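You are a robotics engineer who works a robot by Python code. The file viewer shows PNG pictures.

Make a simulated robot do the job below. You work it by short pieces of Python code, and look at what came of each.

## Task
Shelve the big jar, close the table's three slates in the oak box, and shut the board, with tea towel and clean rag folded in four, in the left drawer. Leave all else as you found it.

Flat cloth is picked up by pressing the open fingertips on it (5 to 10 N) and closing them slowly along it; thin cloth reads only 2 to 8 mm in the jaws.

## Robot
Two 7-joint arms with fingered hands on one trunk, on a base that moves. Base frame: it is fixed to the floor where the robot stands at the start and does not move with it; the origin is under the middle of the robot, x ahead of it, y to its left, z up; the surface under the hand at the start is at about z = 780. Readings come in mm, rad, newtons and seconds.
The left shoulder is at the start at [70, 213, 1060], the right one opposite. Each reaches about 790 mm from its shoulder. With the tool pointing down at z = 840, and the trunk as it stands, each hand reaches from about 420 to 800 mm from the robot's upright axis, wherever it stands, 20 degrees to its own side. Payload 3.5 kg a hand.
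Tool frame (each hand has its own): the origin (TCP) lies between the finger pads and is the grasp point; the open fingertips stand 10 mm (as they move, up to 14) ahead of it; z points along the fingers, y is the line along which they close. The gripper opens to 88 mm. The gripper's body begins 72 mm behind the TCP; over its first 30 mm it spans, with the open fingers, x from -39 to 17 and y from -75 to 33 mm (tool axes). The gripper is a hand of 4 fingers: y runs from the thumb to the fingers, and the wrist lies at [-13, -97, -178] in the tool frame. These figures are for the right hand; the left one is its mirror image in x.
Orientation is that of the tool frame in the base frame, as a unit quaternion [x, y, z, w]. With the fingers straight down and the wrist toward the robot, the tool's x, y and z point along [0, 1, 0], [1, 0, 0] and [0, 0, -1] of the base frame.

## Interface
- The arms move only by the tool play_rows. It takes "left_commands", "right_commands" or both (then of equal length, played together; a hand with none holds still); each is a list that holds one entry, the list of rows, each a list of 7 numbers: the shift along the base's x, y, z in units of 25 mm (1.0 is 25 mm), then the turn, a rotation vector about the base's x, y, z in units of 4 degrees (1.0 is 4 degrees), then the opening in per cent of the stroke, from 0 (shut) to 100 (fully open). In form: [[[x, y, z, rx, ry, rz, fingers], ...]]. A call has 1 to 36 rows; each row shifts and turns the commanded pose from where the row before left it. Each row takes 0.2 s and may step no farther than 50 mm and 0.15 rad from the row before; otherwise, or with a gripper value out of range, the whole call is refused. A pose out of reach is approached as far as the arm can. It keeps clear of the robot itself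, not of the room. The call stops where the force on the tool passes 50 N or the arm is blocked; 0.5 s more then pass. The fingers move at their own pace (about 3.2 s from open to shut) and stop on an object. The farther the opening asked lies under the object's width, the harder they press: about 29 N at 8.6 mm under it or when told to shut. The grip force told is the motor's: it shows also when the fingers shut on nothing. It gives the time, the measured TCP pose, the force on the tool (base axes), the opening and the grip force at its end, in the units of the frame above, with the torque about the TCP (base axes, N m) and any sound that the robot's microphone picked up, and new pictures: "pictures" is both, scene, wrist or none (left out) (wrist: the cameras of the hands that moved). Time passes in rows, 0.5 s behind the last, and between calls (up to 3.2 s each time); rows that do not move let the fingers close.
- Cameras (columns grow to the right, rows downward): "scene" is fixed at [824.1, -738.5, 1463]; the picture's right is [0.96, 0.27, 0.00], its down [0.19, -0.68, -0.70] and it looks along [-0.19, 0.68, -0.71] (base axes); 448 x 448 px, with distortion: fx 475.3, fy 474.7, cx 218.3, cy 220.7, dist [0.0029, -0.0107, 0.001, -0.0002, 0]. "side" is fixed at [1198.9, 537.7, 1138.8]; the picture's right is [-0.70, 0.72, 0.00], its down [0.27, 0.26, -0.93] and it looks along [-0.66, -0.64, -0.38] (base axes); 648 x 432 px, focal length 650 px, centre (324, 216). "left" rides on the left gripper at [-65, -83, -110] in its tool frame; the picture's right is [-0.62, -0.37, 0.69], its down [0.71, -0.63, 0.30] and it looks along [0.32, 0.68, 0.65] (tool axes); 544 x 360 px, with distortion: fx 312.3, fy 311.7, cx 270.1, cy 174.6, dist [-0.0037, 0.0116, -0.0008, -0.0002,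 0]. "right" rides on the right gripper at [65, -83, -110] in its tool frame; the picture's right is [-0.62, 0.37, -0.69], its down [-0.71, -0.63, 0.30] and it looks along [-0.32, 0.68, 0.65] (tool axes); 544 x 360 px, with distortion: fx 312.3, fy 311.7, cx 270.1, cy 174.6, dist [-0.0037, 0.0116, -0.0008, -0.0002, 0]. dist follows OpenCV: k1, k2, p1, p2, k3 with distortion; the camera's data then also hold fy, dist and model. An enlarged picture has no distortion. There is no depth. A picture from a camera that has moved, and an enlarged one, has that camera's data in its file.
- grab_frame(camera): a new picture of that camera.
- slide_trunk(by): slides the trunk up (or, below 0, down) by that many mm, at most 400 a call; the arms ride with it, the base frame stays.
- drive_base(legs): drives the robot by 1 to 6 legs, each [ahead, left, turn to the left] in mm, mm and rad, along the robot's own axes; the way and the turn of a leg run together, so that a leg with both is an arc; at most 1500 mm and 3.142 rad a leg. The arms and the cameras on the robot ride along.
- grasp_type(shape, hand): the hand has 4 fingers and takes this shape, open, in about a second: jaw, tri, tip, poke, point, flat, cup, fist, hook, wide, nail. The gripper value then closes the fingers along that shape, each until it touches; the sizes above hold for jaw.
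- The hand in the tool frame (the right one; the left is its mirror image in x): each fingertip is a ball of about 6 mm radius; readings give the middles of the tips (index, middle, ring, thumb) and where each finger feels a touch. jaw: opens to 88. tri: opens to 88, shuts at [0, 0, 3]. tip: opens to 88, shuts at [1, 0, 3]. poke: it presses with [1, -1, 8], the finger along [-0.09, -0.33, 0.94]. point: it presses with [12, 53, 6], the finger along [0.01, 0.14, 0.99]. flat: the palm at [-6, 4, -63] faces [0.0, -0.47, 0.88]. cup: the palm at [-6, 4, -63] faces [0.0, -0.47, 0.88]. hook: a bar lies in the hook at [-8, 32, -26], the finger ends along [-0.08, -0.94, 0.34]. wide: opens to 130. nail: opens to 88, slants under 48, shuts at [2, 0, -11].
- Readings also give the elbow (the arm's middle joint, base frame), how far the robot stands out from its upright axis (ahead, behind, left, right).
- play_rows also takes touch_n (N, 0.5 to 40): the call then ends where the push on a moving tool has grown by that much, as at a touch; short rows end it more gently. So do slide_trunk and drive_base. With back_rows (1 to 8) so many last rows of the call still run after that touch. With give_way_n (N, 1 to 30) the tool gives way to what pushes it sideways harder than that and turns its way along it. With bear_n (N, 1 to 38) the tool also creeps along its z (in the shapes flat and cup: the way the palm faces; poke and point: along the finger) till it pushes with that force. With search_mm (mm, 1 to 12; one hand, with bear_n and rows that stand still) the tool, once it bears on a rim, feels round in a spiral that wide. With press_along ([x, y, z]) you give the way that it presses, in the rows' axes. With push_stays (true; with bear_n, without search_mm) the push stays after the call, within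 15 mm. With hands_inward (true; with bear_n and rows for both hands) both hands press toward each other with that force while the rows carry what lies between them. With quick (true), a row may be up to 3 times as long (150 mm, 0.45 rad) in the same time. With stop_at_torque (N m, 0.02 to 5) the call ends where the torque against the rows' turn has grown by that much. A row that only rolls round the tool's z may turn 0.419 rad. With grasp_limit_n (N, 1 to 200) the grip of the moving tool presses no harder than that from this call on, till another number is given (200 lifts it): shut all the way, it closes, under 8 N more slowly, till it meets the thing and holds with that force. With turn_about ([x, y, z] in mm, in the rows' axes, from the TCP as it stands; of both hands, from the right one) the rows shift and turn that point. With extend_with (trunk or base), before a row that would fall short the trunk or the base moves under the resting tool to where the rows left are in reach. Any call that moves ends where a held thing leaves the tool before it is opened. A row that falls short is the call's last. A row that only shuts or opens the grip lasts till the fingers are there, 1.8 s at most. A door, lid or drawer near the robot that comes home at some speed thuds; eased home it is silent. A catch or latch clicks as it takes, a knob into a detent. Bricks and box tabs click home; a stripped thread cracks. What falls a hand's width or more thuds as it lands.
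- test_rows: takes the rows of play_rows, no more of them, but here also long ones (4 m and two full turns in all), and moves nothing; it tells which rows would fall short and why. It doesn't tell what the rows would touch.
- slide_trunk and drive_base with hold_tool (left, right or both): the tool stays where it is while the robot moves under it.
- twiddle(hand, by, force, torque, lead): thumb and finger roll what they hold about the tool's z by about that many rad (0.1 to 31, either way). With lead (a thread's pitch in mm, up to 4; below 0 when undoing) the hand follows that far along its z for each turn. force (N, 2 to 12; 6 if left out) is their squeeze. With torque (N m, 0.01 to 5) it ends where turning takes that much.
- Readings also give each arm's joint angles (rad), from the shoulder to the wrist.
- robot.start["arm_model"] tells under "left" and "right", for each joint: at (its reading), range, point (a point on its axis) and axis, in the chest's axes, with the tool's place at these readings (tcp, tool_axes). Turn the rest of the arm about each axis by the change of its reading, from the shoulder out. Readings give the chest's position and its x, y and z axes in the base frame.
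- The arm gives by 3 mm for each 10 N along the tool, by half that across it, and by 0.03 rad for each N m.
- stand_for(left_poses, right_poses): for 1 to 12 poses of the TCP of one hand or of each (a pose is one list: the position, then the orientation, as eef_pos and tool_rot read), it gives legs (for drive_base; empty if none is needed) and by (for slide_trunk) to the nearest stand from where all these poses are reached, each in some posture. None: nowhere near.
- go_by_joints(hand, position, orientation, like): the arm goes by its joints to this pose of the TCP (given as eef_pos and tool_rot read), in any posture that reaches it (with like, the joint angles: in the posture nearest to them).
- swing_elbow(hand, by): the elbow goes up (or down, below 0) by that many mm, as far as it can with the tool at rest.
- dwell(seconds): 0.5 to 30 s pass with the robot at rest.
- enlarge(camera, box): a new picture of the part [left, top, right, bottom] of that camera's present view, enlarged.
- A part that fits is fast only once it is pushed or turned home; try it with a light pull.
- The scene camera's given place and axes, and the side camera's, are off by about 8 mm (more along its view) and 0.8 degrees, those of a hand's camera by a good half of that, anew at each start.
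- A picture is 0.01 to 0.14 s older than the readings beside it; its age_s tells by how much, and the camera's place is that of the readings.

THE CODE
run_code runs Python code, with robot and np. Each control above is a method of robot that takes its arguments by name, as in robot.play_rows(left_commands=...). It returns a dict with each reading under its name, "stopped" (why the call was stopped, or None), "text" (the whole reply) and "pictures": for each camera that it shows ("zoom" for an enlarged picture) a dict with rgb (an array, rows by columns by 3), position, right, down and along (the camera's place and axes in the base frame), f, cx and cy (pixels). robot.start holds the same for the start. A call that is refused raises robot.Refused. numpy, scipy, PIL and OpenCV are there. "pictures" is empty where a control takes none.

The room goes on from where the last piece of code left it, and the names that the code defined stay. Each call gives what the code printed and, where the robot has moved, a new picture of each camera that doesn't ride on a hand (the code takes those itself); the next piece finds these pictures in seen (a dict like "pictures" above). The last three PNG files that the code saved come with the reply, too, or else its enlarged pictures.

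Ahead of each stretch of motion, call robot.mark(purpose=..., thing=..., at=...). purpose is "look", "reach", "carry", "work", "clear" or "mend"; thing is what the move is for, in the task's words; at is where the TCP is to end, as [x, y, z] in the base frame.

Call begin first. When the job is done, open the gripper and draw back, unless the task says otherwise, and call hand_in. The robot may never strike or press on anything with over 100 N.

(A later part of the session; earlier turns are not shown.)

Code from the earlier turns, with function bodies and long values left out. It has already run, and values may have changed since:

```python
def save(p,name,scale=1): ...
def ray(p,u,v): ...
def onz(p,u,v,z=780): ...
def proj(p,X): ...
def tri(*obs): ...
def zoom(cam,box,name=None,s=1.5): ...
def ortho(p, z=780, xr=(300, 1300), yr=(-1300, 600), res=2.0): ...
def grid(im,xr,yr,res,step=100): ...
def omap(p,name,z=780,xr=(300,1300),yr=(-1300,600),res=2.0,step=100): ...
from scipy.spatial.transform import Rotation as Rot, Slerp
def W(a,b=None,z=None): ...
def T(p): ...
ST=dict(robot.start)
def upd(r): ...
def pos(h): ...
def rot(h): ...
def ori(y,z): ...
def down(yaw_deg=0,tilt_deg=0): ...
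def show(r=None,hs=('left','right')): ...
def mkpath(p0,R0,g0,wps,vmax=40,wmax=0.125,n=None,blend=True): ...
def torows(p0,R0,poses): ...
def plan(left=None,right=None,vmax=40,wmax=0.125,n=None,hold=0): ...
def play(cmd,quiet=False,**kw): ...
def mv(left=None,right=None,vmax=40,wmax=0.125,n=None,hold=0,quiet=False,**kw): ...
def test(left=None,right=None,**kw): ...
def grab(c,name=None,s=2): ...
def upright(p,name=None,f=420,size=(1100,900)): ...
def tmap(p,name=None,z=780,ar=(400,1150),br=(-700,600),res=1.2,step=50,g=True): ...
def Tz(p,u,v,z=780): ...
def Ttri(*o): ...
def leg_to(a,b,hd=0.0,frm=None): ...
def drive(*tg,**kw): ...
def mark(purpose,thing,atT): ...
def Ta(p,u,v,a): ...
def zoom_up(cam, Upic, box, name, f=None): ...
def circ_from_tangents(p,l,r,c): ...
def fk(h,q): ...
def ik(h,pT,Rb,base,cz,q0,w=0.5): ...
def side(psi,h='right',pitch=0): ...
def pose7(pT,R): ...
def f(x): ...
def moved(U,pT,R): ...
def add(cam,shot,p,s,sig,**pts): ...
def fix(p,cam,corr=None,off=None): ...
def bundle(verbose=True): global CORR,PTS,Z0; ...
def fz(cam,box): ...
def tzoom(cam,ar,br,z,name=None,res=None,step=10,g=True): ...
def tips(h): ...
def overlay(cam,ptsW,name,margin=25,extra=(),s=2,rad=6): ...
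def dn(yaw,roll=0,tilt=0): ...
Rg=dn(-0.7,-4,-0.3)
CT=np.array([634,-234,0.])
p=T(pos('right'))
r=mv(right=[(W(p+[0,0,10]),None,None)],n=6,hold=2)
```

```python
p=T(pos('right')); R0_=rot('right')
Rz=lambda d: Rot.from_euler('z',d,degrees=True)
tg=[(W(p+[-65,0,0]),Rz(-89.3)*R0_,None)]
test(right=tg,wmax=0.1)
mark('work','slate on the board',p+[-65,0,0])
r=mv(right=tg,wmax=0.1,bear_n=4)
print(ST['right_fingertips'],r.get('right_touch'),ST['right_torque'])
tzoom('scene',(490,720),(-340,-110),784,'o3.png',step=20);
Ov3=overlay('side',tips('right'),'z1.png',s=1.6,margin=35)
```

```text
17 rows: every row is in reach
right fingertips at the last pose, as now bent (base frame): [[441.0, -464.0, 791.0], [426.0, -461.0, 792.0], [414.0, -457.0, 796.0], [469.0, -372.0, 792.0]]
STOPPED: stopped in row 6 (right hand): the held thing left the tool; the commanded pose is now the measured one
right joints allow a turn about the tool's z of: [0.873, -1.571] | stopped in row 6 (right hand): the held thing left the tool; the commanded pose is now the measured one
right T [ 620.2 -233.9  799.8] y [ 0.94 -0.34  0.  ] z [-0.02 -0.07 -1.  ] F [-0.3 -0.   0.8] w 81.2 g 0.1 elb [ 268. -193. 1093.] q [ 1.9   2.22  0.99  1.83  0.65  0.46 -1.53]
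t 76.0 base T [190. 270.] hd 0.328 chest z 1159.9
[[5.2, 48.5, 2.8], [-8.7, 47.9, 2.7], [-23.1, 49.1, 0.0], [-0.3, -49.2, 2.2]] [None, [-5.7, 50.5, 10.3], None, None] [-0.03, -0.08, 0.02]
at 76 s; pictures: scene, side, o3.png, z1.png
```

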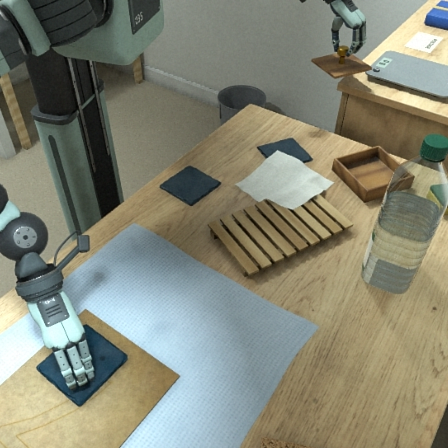

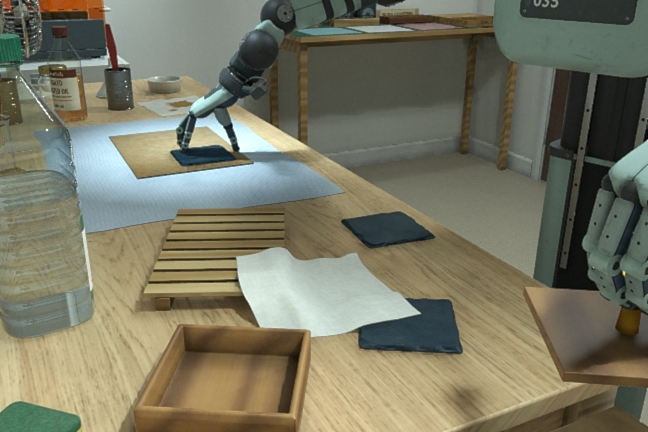

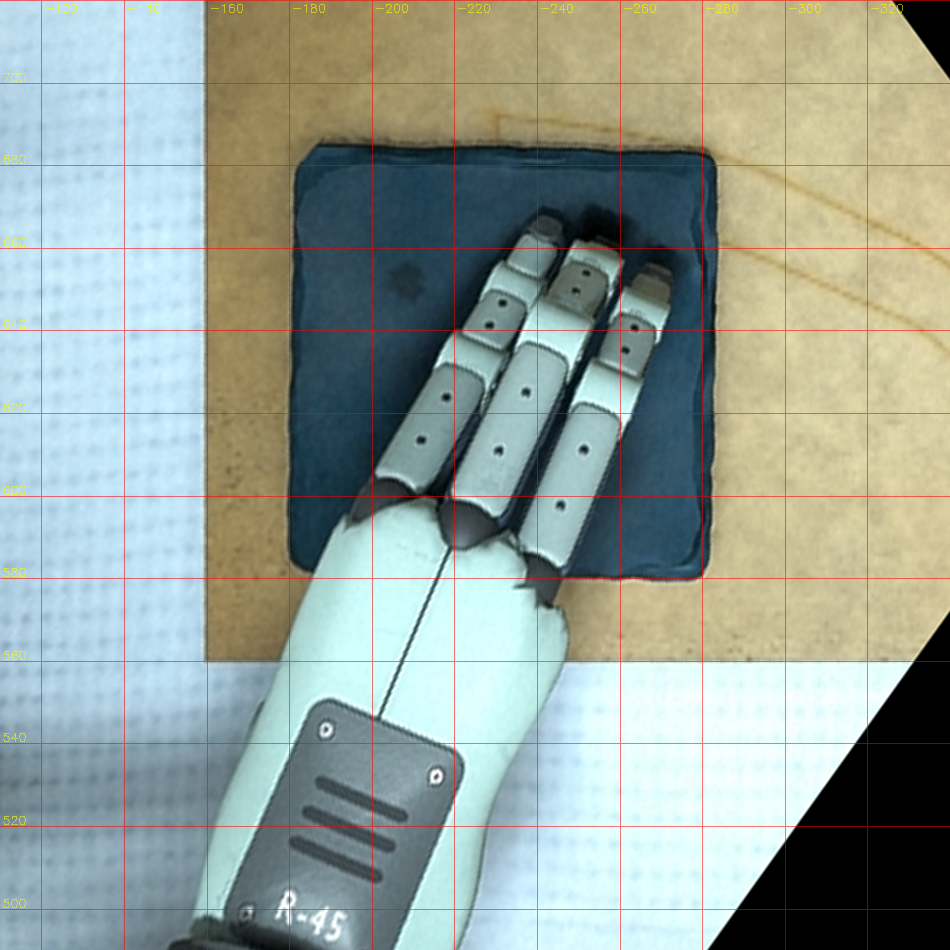

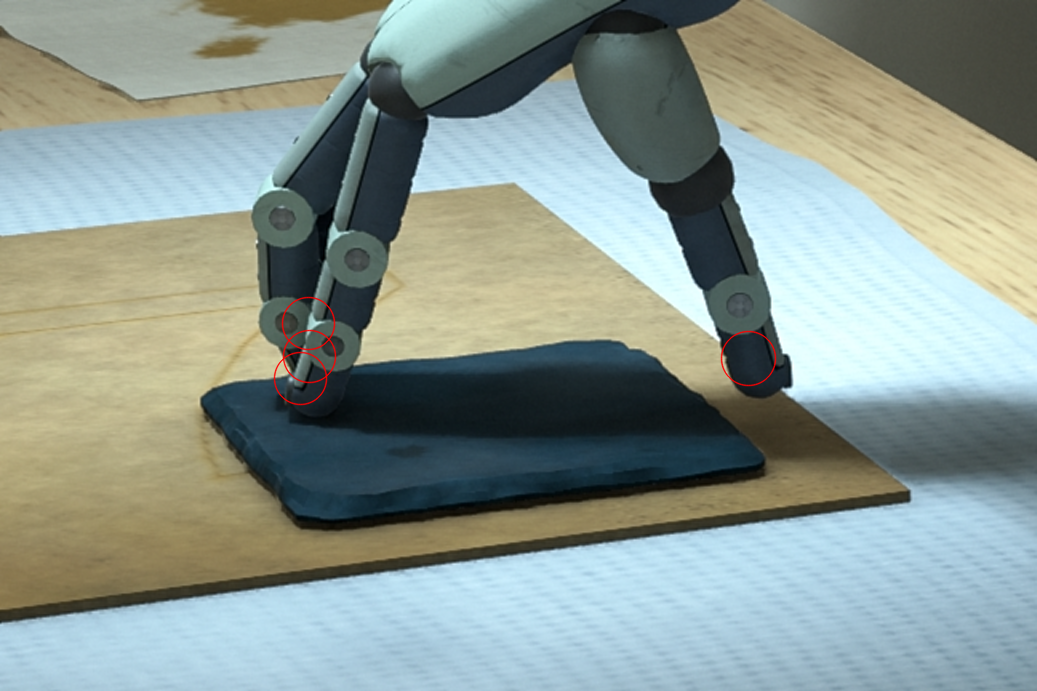

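```python
Rh=dn(-0.7,0,-5)
mark('work','slate on the board',(579,-233,800))
r=mv(right=[(W(630,-233,808),None,63),(W(649,-233,807),Rh,63),(W(649,-233,800),Rh,63)],vmax=9,wmax=0.08,quiet=True)
r=mv(right=[(W(580,-233,799.7),Rh,63)],vmax=7)
print(ST['right_fingertips'],r.get('right_touch'),ST['right_torque'])
tzoom('scene',(490,720),(-340,-110),784,'o3.png',step=20);
Ov3=overlay('side',tips('right'),'z1.png',s=1.6,margin=35)
```

```text
right joints allow a turn about the tool's z of: [1.396, -1.222]
right T [ 581.1 -233.7  800.3] y [ 1.   -0.01 -0.09] z [-0.09  0.   -1.  ] F [1.6 0.3 1.8] w 79.7 g 0.1 elb [ 252. -193. 1110.] q [ 1.8   2.26  1.1   1.74  0.75  0.06 -1.82]
t 80.6 base T [190. 270.] hd 0.328 chest z 1159.9
[[5.0, 44.1, 3.6], [-9.7, 46.4, 3.5], [-22.7, 46.8, -0.7], [-0.5, -48.2, 1.7]] [[4.4, 41.0, 7.1], None, None, None] [-0.04, -0.07, -0.01]
at 81 s; pictures: scene, side, o3.png, z1.png
```

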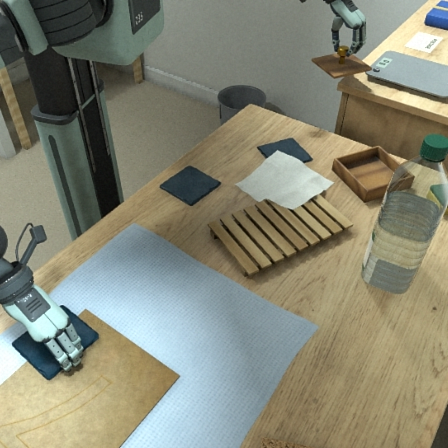

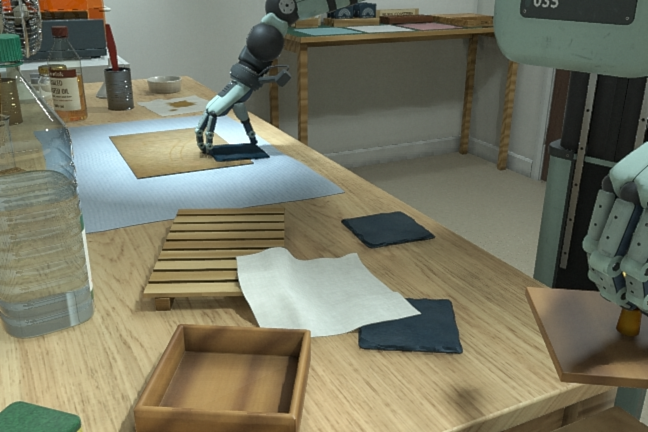

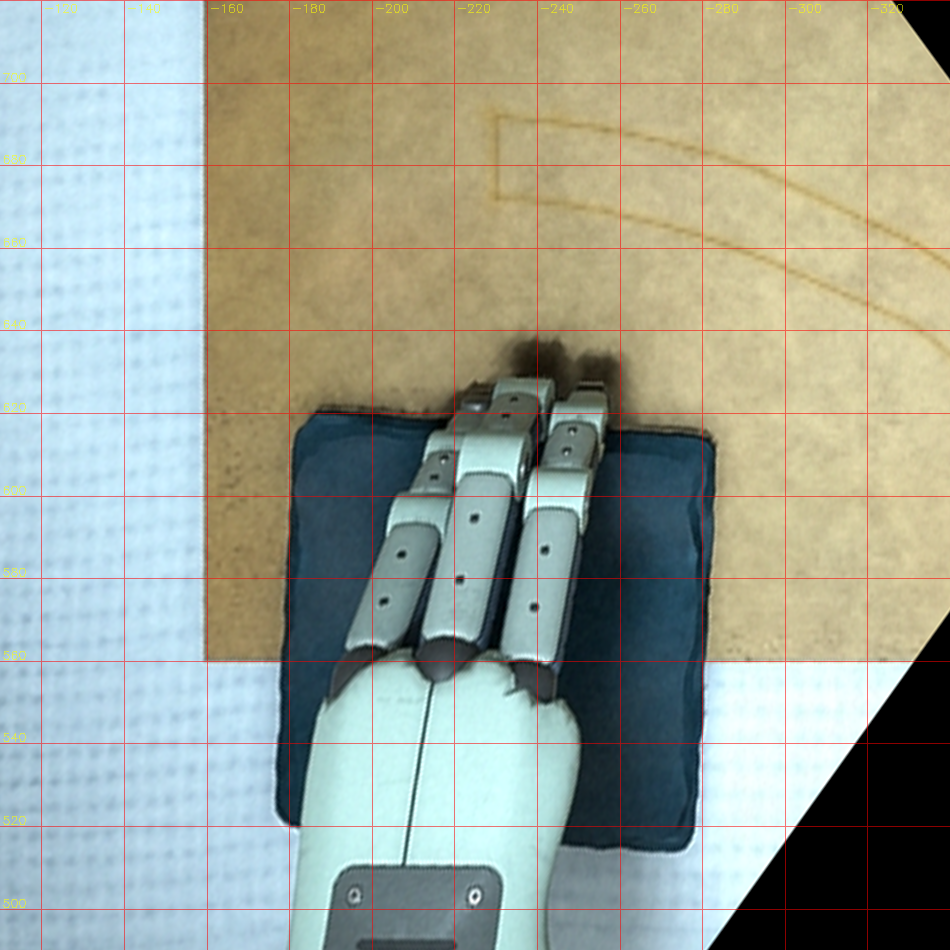

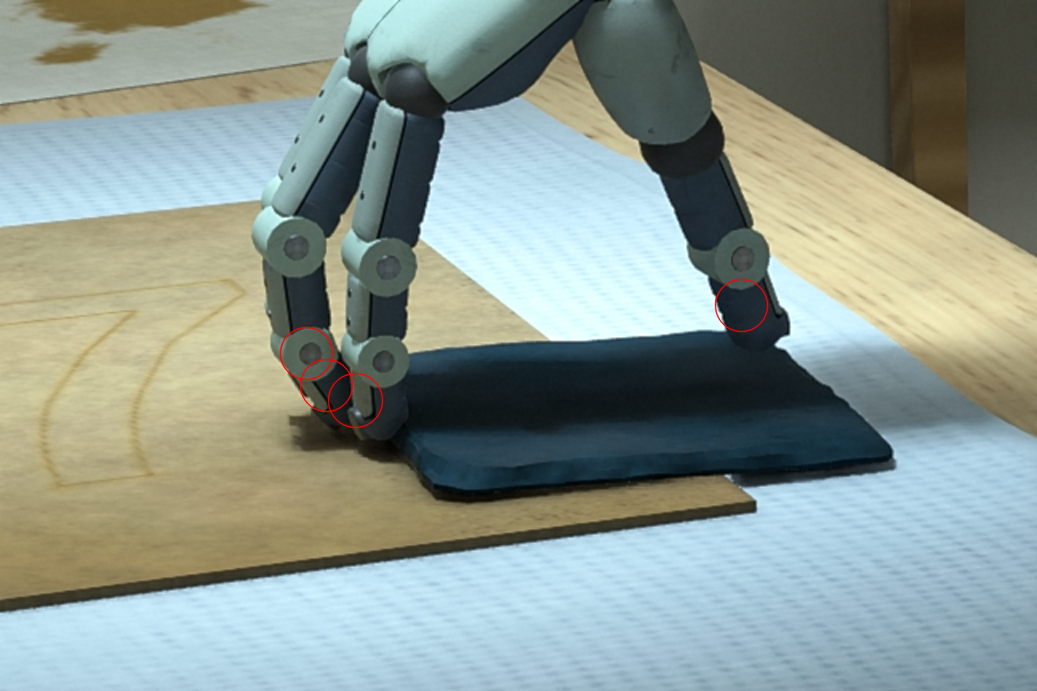

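```python
tzoom('side',(380,640),(-400,-60),777,'o1.png',step=20);
tzoom('scene',(380,700),(100,620),777,'o2.png',step=20);
tzoom('side',(380,700),(100,620),777,'o3.png',step=20);
```

```text
at 81 s; pictures: o1.png, o2.png, o3.png
```

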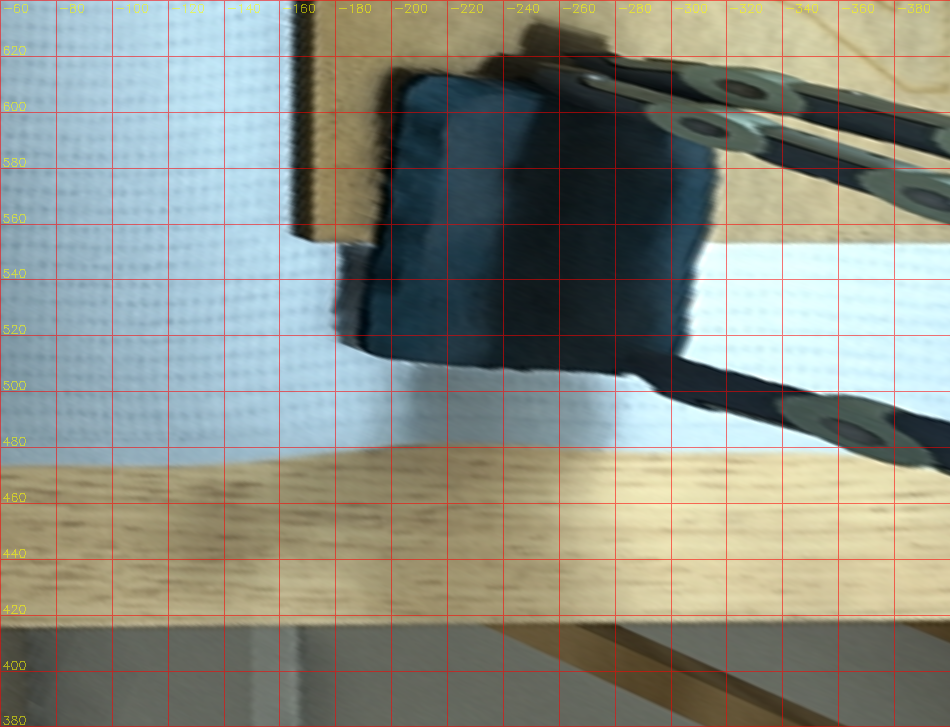

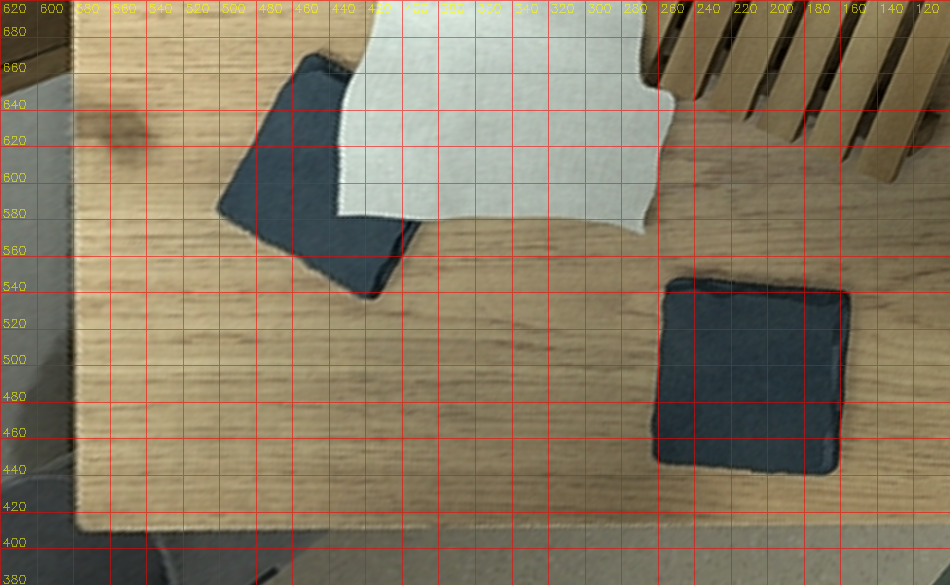

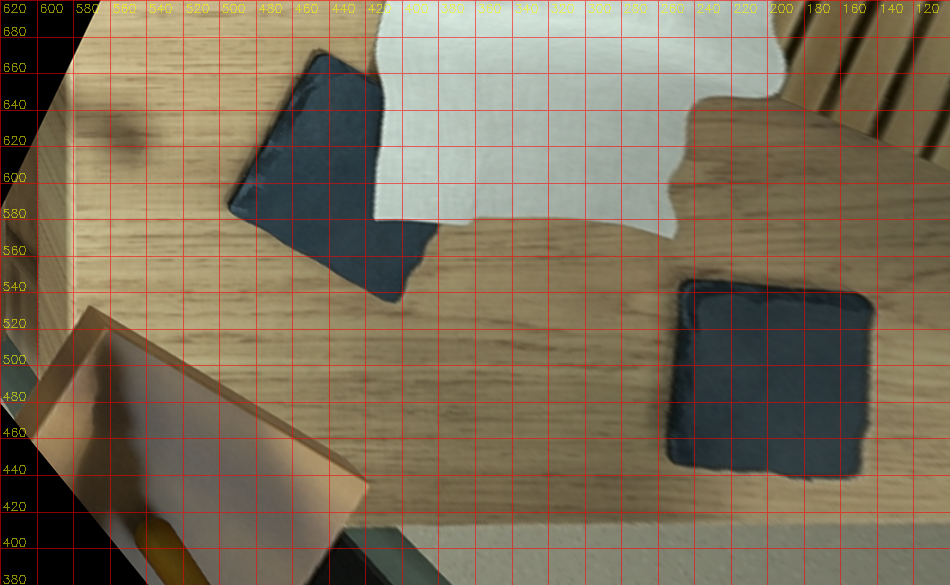

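```python
mark('work','slate',(445,-233,796))
r=mv(right=[(W(515,-233,799.5),Rh,63),(W(507,-233,797),Rh,63),(W(485,-233,796.8),Rh,63)],vmax=7)
print(ST['right_fingertips'],r.get('right_touch'),ST['right_torque'])
tzoom('side',(380,640),(-400,-60),779,'o1.png',step=20);
Ov3=overlay('side',tips('right'),'z1.png',s=1.6,margin=35)
```

```text
right joints allow a turn about the tool's z of: [1.047, -1.396]
right T [ 485.  -232.   796.3] y [ 1.   -0.01 -0.08] z [-0.08  0.   -1.  ] F [ 1.  -0.3  2. ] w 81.3 g 0.1 elb [ 183. -171. 1153.] q [ 1.53  2.48  1.08  1.9   0.53 -0.04 -1.88]
t 84.2 base T [190. 270.] hd 0.328 chest z 1157.3
[[5.0, 44.1, 3.6], [-9.4, 46.9, 3.7], [-22.7, 46.8, -0.7], [-0.5, -48.2, 1.7]] [None, [-9.8, 44.2, 7.2], [-24.4, 47.2, 3.5], None] [-0.04, -0.06, 0.02]
at 84 s; pictures: scene, side, o1.png, z1.png
```

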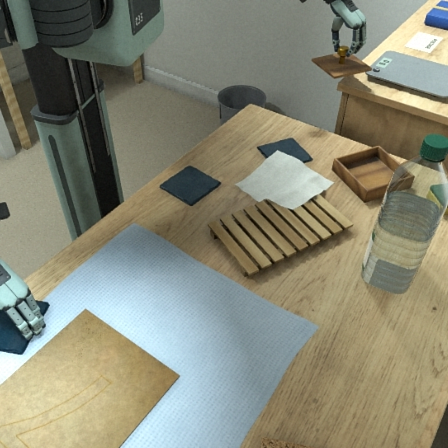

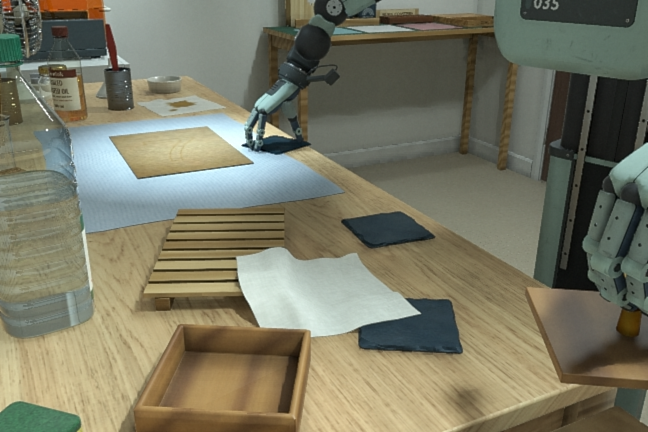

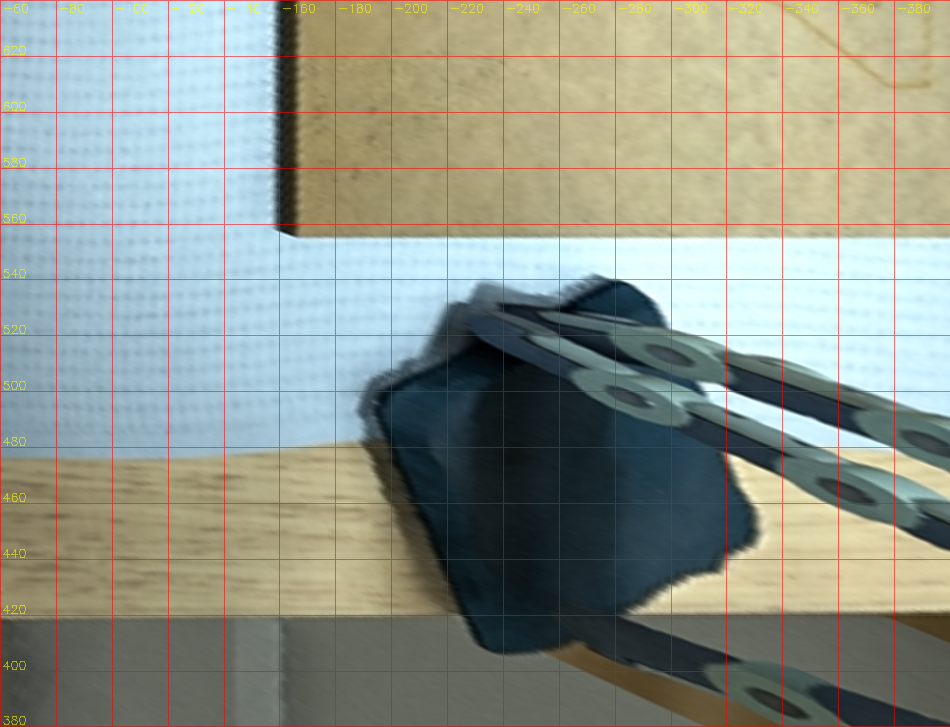

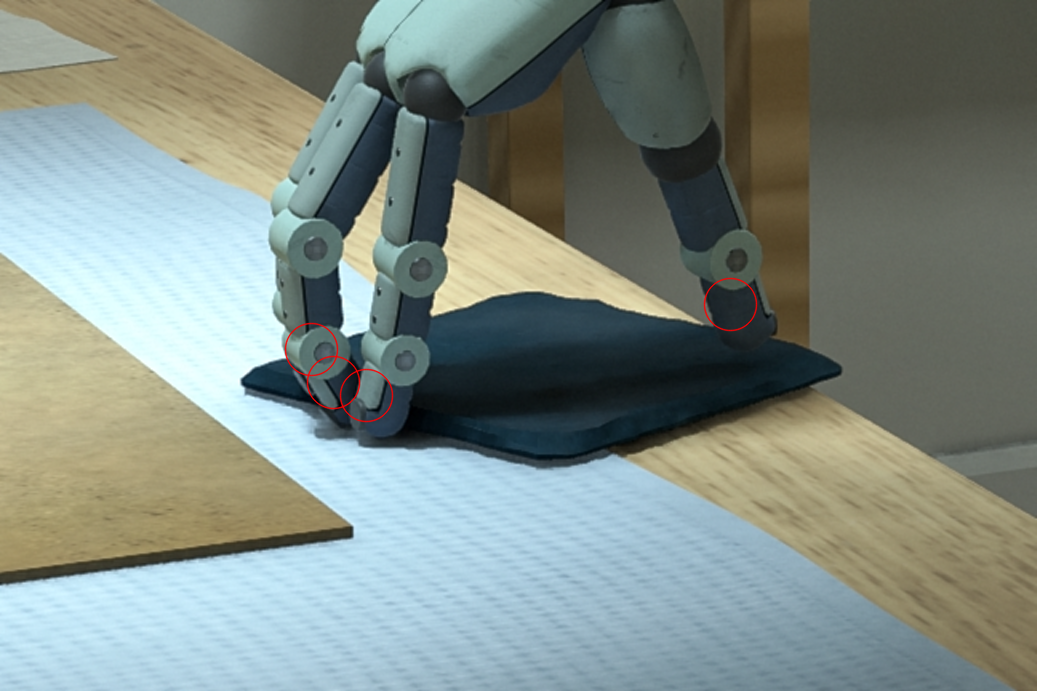

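```python
mark('reach','slate',(485,-250,786))
tg=[(W(488,-234,806),None,66),(W(485,-249,806),dn(-64,-3,0.5),90)]
test(right=tg)
r=mv(right=tg,wmax=0.11)
print(ST['right_fingertips'])
tzoom('side',(380,580),(-350,-150),782,'o1.png',step=20);
tzoom('scene',(380,580),(-350,-150),782,'o2.png',step=20);
tzoom('right',(380,580),(-350,-150),784,'o3.png',step=20);
```

```text
11 rows: every row is in reach
right fingertips at the last pose, as now bent (base frame): [[378.0, -445.0, 801.0], [365.0, -449.0, 802.0], [351.0, -451.0, 807.0], [364.0, -354.0, 803.0]]
right joints allow a turn about the tool's z of: [1.396, -3.491]
right T [ 485.  -249.1  805.8] y [ 0.43 -0.9   0.01] z [-0.05 -0.03 -1.  ] F [0.1 0.4 0.3] w 117.5 g 0.0 elb [ 249. -195. 1191.] q [ 1.3   2.26  1.12  2.15  0.68  0.82 -0.46]
t 87.1 base T [190. 270.] hd 0.328 chest z 1158.7
[[5.7, 64.6, -6.9], [-10.1, 65.4, -6.6], [-24.5, 65.4, -8.9], [0.5, -64.8, -7.0]]
at 87 s; pictures: scene, side, o1.png, o2.png, o3.png
```

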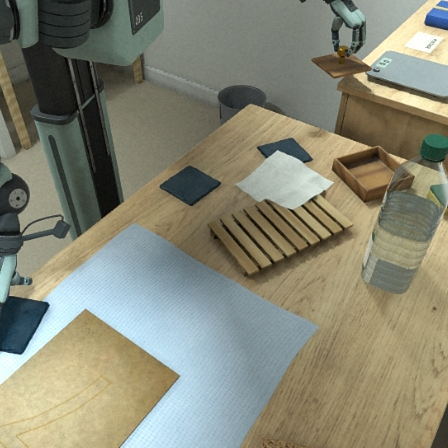

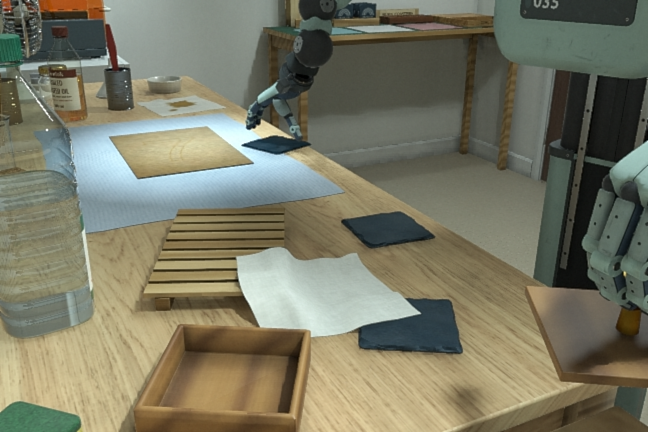

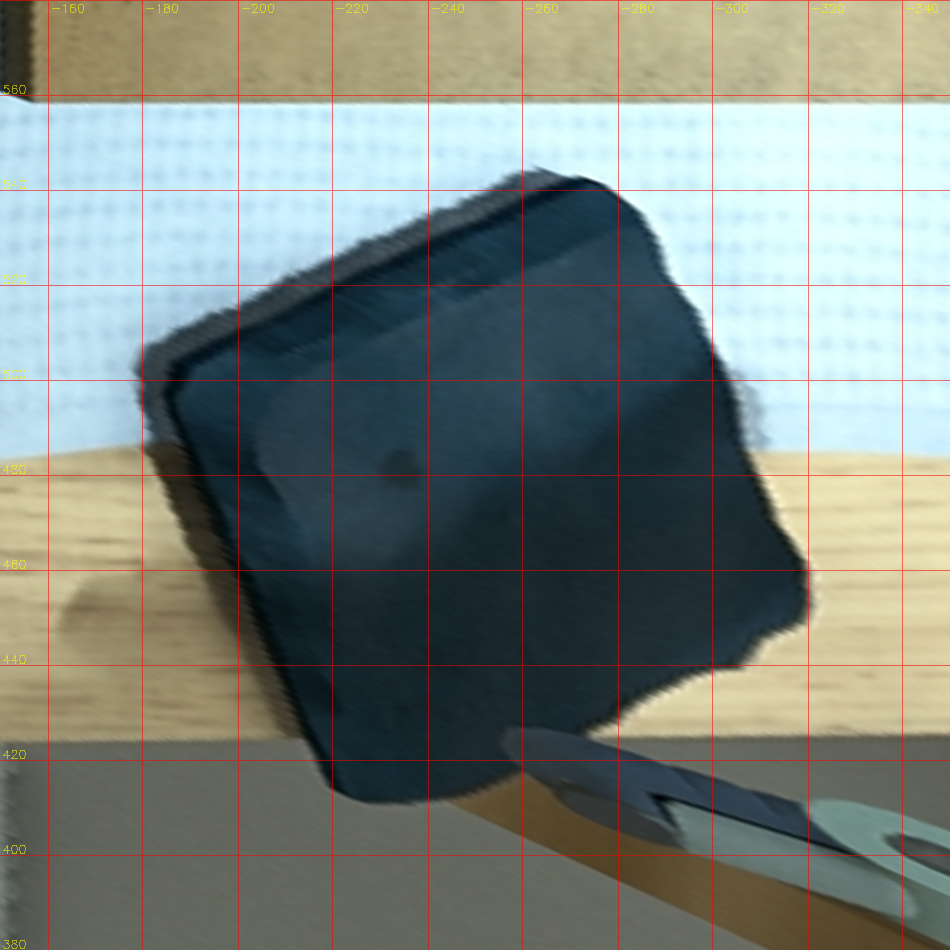

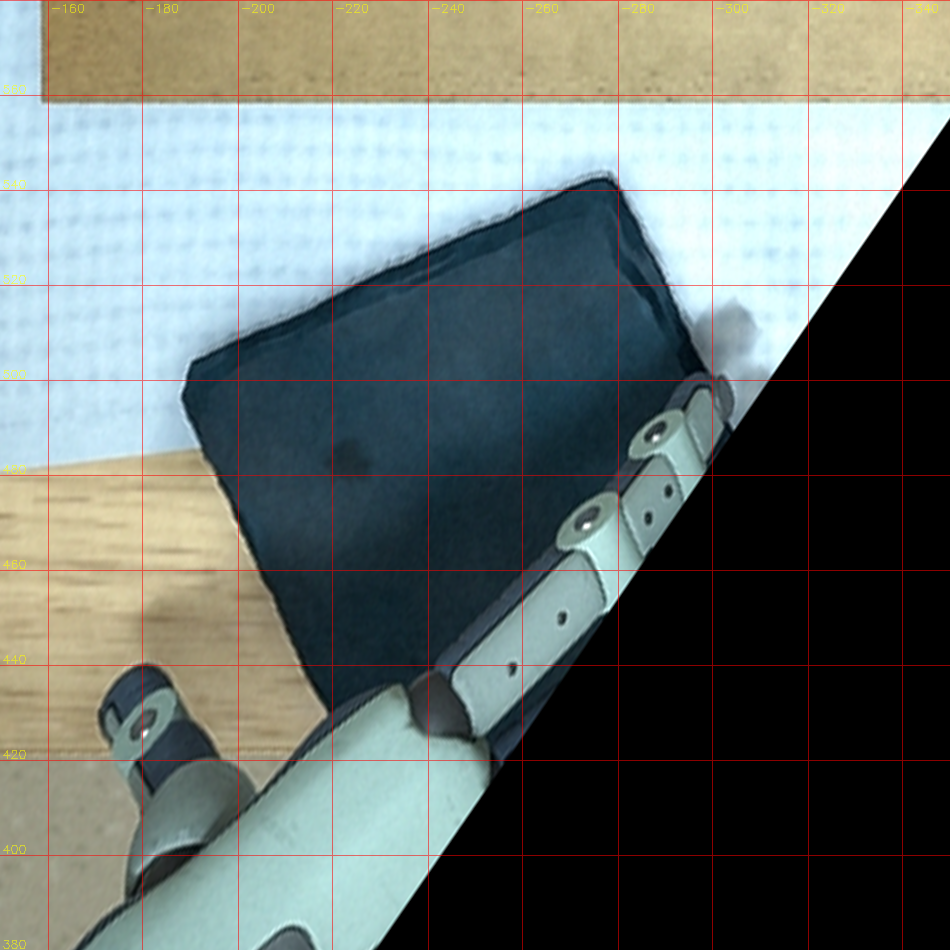

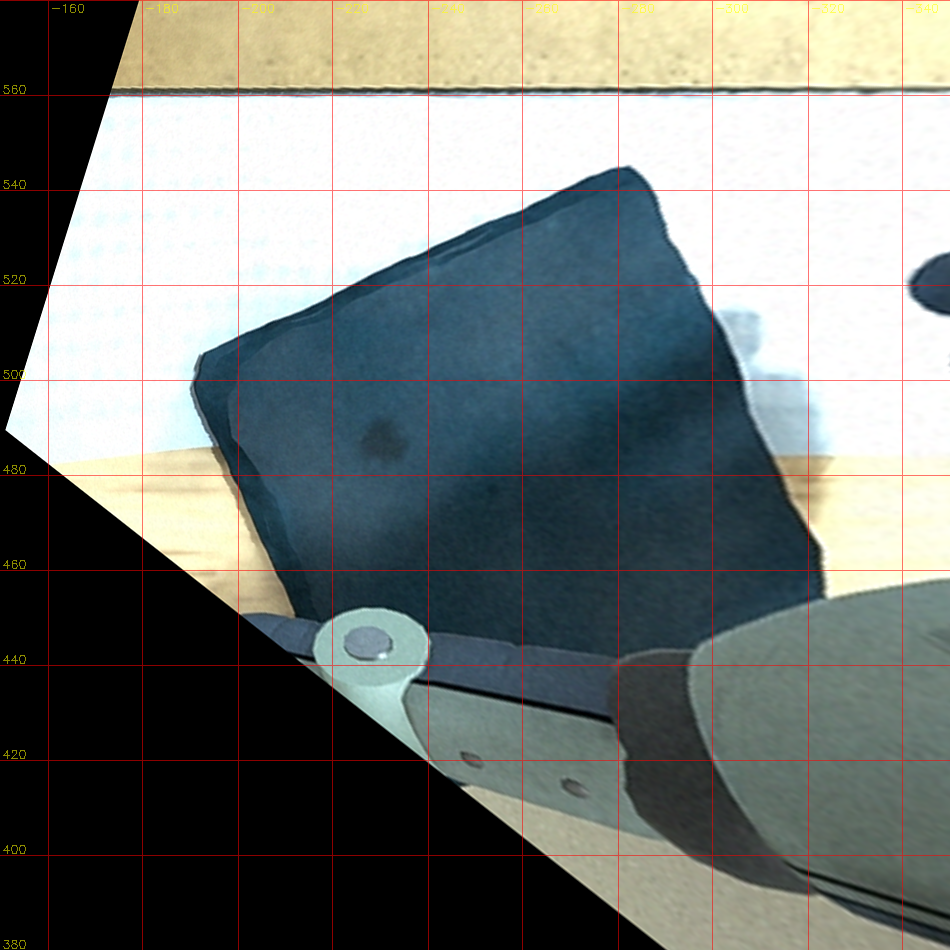

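```python
Rg=dn(-65.7,-3,0.5); G=np.array([489.4,-253,0.])
mark('reach','slate',G+[0,0,785])
mv(right=[(W(G+[0,0,792]),Rg,84)],n=3,quiet=True)
r=mv(right=[(W(G+[0,0,776]),Rg,84)],vmax=2.5,touch_n=3)
print(ST['right_fingertips'],r.get('right_touch'))
```

```text
STOPPED: stopped in row 6 (right hand): the force on the tool changed by as much as was asked; the commanded pose now lies on the row's line, as far along as the tool got
right joints allow a turn about the tool's z of: [0.873, -3.491] | stopped in row 6 (right hand): the force on the tool changed by as much as was asked; the commanded pose now lies on the row's line, as far along as the tool got
right T [ 488.8 -253.7  783.5] y [ 0.41 -0.91  0.01] z [-0.04 -0.03 -1.  ] F [-0.4 -0.4  2. ] w 110.0 g 0.0 elb [ 265. -199. 1180.] q [ 1.33  2.19  1.02  2.08  0.6   0.84 -0.46]
t 90.8 base T [190. 270.] hd 0.328 chest z 1158.7
[[4.4, 59.9, -3.9], [-9.6, 60.7, -3.4], [-23.2, 61.1, -6.7], [0.2, -61.3, -3.7]] None
at 91 s; pictures: scene, side
```

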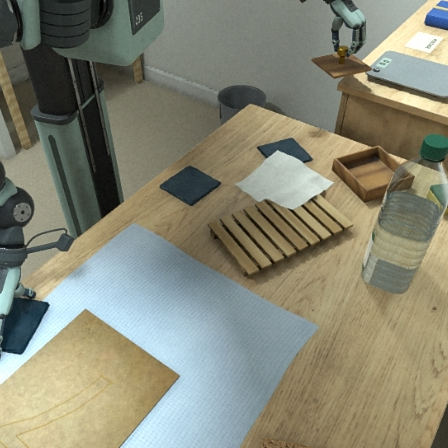

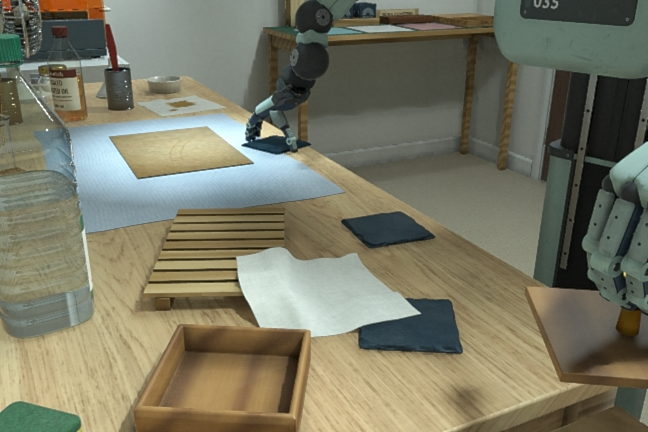

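```python
p=T(pos('right'))
r=mv(right=[(W(p+[0,0,2.6]),Rg,74)],n=2,hold=3,grasp_limit_n=5)
print(ST['right_fingertips'],r.get('right_touch'))
tch=r.get('right_touch')
if tch and tch[3] is not None and (tch[0] is not None or tch[1] is not None):
    mark('work','slate',(445,-256,786))
    p=T(pos('right'))
    r=mv(right=[(W(p[0]-22,p[1]-1,p[2]-0.3),dn(-79,-3,0.3),None),(W(446,-256,p[2]-1.0),dn(-89.5,-3,0),None)],n=10)
    print(ST['right_fingertips'],r.get('right_touch'))
tzoom('side',(360,560),(-350,-150),780,'o1.png',step=20);
tzoom('right',(360,560),(-350,-150),782,'o3.png',step=20);
```

```text
right joints allow a turn about the tool's z of: [0.873, -3.491]
right T [ 489.8 -253.3  786.9] y [ 0.41 -0.91  0.01] z [-0.04 -0.03 -1.  ] F [ 0.4 -0.5  3.5] w 100.0 g 5.1 elb [ 264. -199. 1181.] q [ 1.33  2.2   1.04  2.09  0.62  0.84 -0.46]
t 92.2 base T [190. 270.] hd 0.328 chest z 1158.7
[[4.6, 54.3, -1.5], [-9.1, 55.5, -0.6], [-23.4, 52.4, -2.2], [-0.1, -55.8, -2.1]] [[5.0, 50.8, 2.1], None, [-23.6, 48.9, 1.5], [0.5, -52.3, 1.4]]
right joints allow a turn about the tool's z of: [1.92, -3.316]
right T [ 447.4 -255.8  788. ] y [ 0.02 -1.    0.  ] z [-0.05 -0.01 -1.  ] F [3.9 0.2 8.6] w 97.6 g 4.2 elb [ 282. -203. 1170.] q [1.39 2.13 1.07 2.08 1.14 0.84 0.25]
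t 94.7 base T [190. 270.] hd 0.328 chest z 1158.7
[[4.6, 53.3, 0.6], [-7.0, 55.0, 1.2], [-22.9, 53.9, -2.3], [-0.8, -55.0, -1.2]] [[7.1, 50.4, 2.8], [-7.3, 50.9, 3.9], None, [1.0, -50.2, 3.2]]
at 95 s; pictures: scene, side, o1.png, o3.png
```

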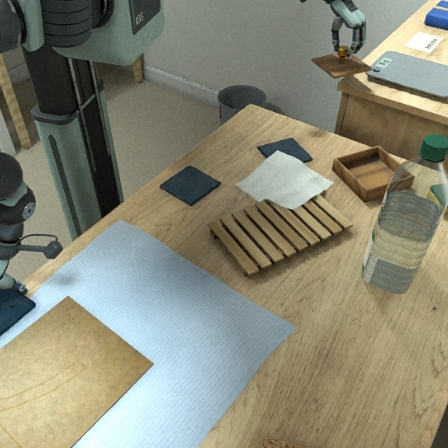

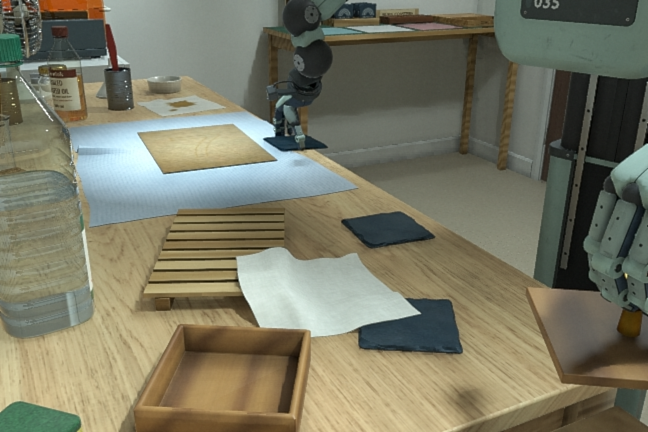

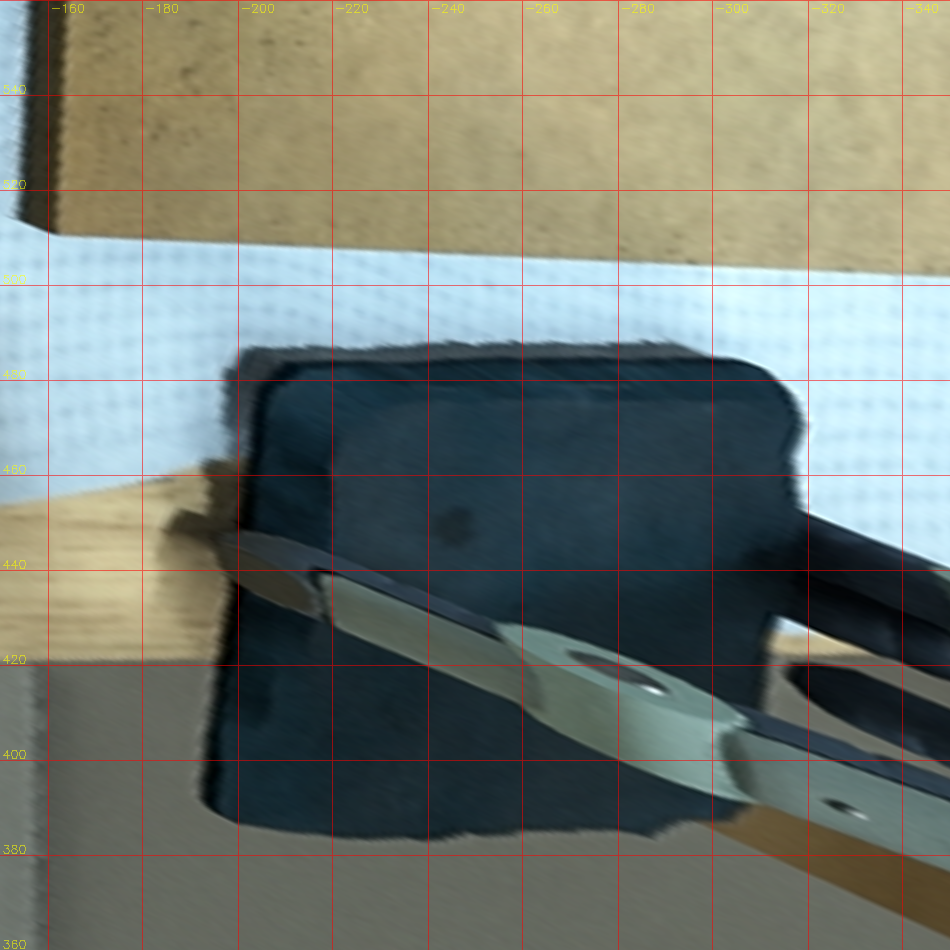

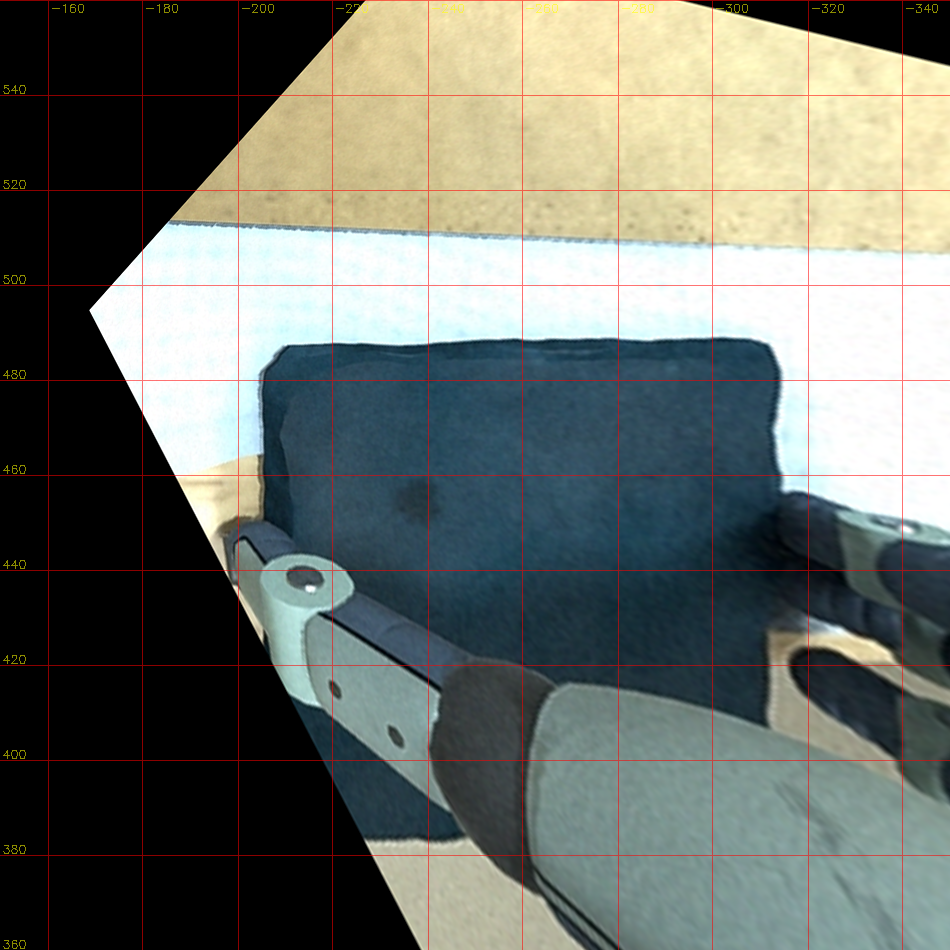

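```python
p=T(pos('right'))
r=mv(right=[(W(p+[-5.5,0,-2]),None,None)],n=2,quiet=True)
mark('reach','slate',(408.5,-256,778))
r=mv(right=[(None,None,87)],n=1,quiet=True)
Rg=dn(-89.5,3,0)
r=mv(right=[(W(408,-256.5,787),Rg,87),(W(408,-256.5,778),Rg,87)],vmax=9)
print(ST['right_fingertips'],r.get('right_touch'))
Ov3=overlay('side',tips('right'),'z1.png',s=1.6,margin=22)
tzoom('right',(360,560),(-350,-150),781,'o3.png',step=20);
```

```text
right joints allow a turn about the tool's z of: [3.84, -3.142]
right T [ 404.2 -255.2  771.8] y [-0.   -1.   -0.02] z [ 0.05  0.02 -1.  ] F [-0.3 -0.1  0. ] w 112.4 g 0.1 elb [ 228. -189. 1189.] q [ 1.3   2.31  0.91  2.14  0.64  0.87 -0.06]
t 99.2 base T [190. 270.] hd 0.328 chest z 1157.9
[[5.3, 61.9, -5.5], [-9.5, 63.6, -4.0], [-23.4, 62.8, -7.9], [-0.6, -61.9, -6.0]] None
at 99 s; pictures: scene, side, z1.png, o3.png
```

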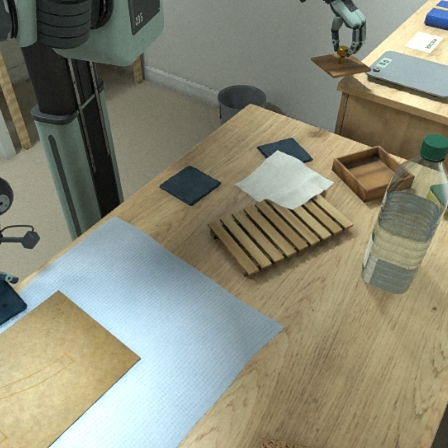

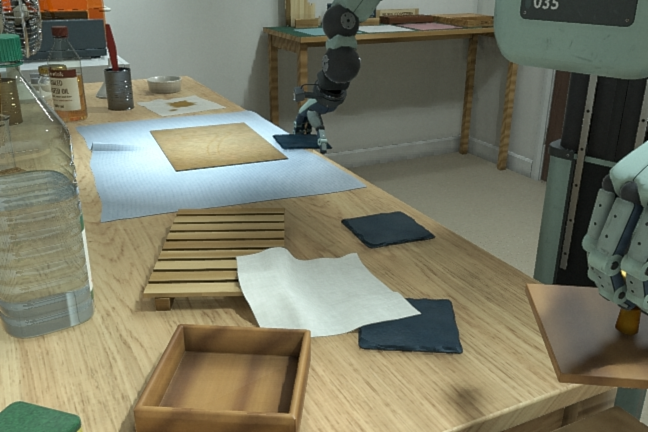

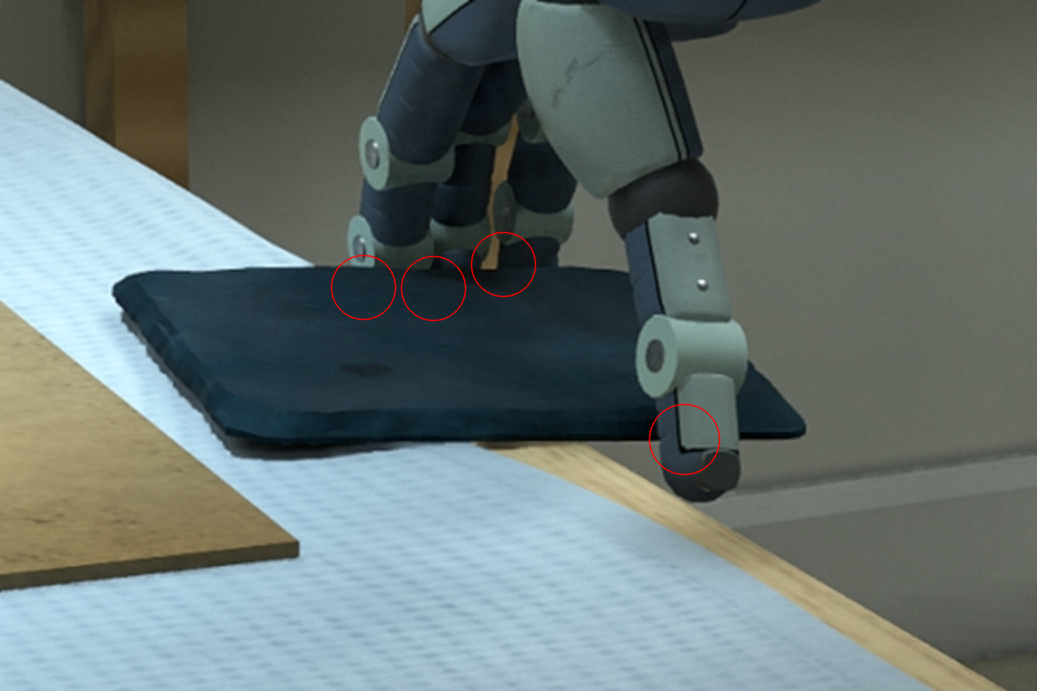

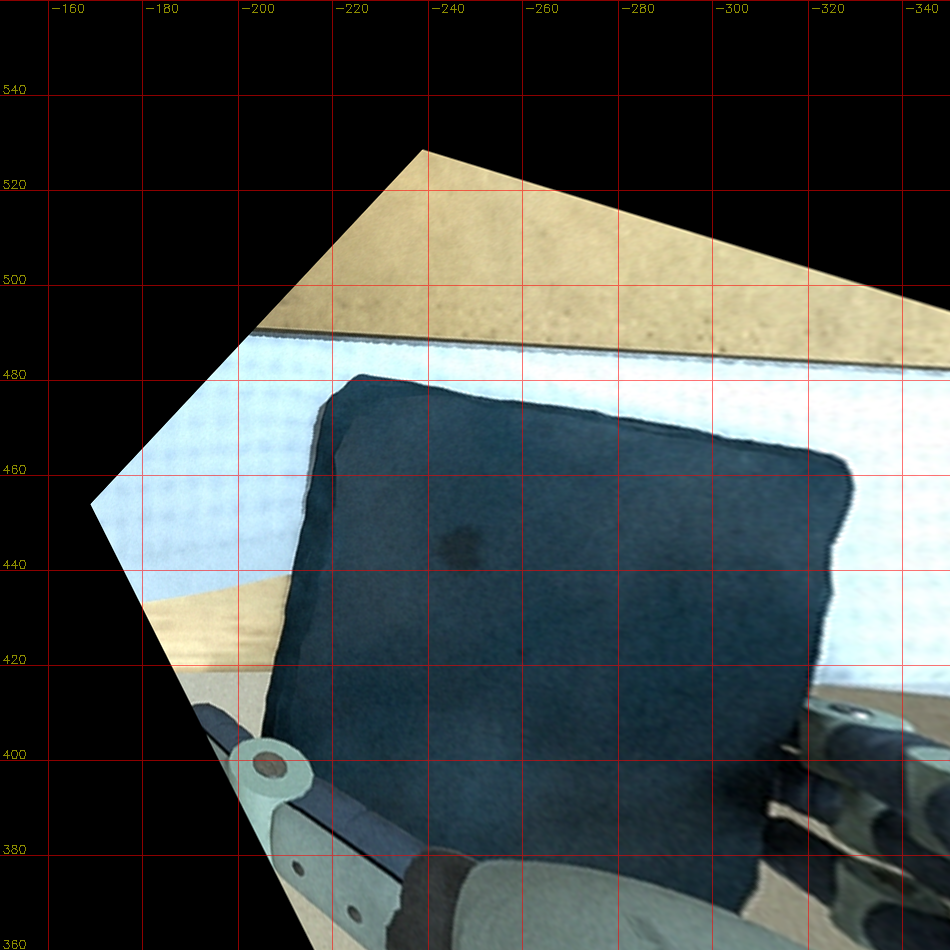

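```python
p=T(pos('right'))
mark('reach','slate',(404,-256,776))
r=mv(right=[(W(p+[0,-1.5,3.8]),dn(-90,3,0),87)],n=2,quiet=True)
r=mv(right=[(None,None,62)],n=1,hold=3,grasp_limit_n=200)
print(ST['right_fingertips'],r.get('right_touch'),ST['right_torque'])
Ov3=overlay('side',tips('right'),'z1.png',s=1.6,margin=22)
upright(grab('right'),'r.png');
```

```text
STOPPED: stopped in row 3 (right hand): the held thing left the tool; the commanded pose is now the measured one
right joints allow a turn about the tool's z of: [0.0, -3.491] | heard: thud | stopped in row 3 (right hand): the held thing left the tool; the commanded pose is now the measured one
right T [ 404.5 -256.4  775.5] y [ 0.01 -1.   -0.  ] z [ 0.06  0.   -1.  ] F [-0.3 -0.4  0.1] w 78.3 g 0.0 elb [ 224. -187. 1191.] q [ 1.3   2.33  0.9   2.15  0.59  0.9  -0.1 ]
t 101.4 base T [190. 270.] hd 0.328 chest z 1157.9
[[5.3, 44.9, 4.1], [-9.1, 45.6, 3.3], [-23.2, 45.6, 0.5], [0.2, -48.0, 2.0]] None [0.04, -0.05, 0.02]
at 102 s; pictures: scene, side, z1.png, r.png
```

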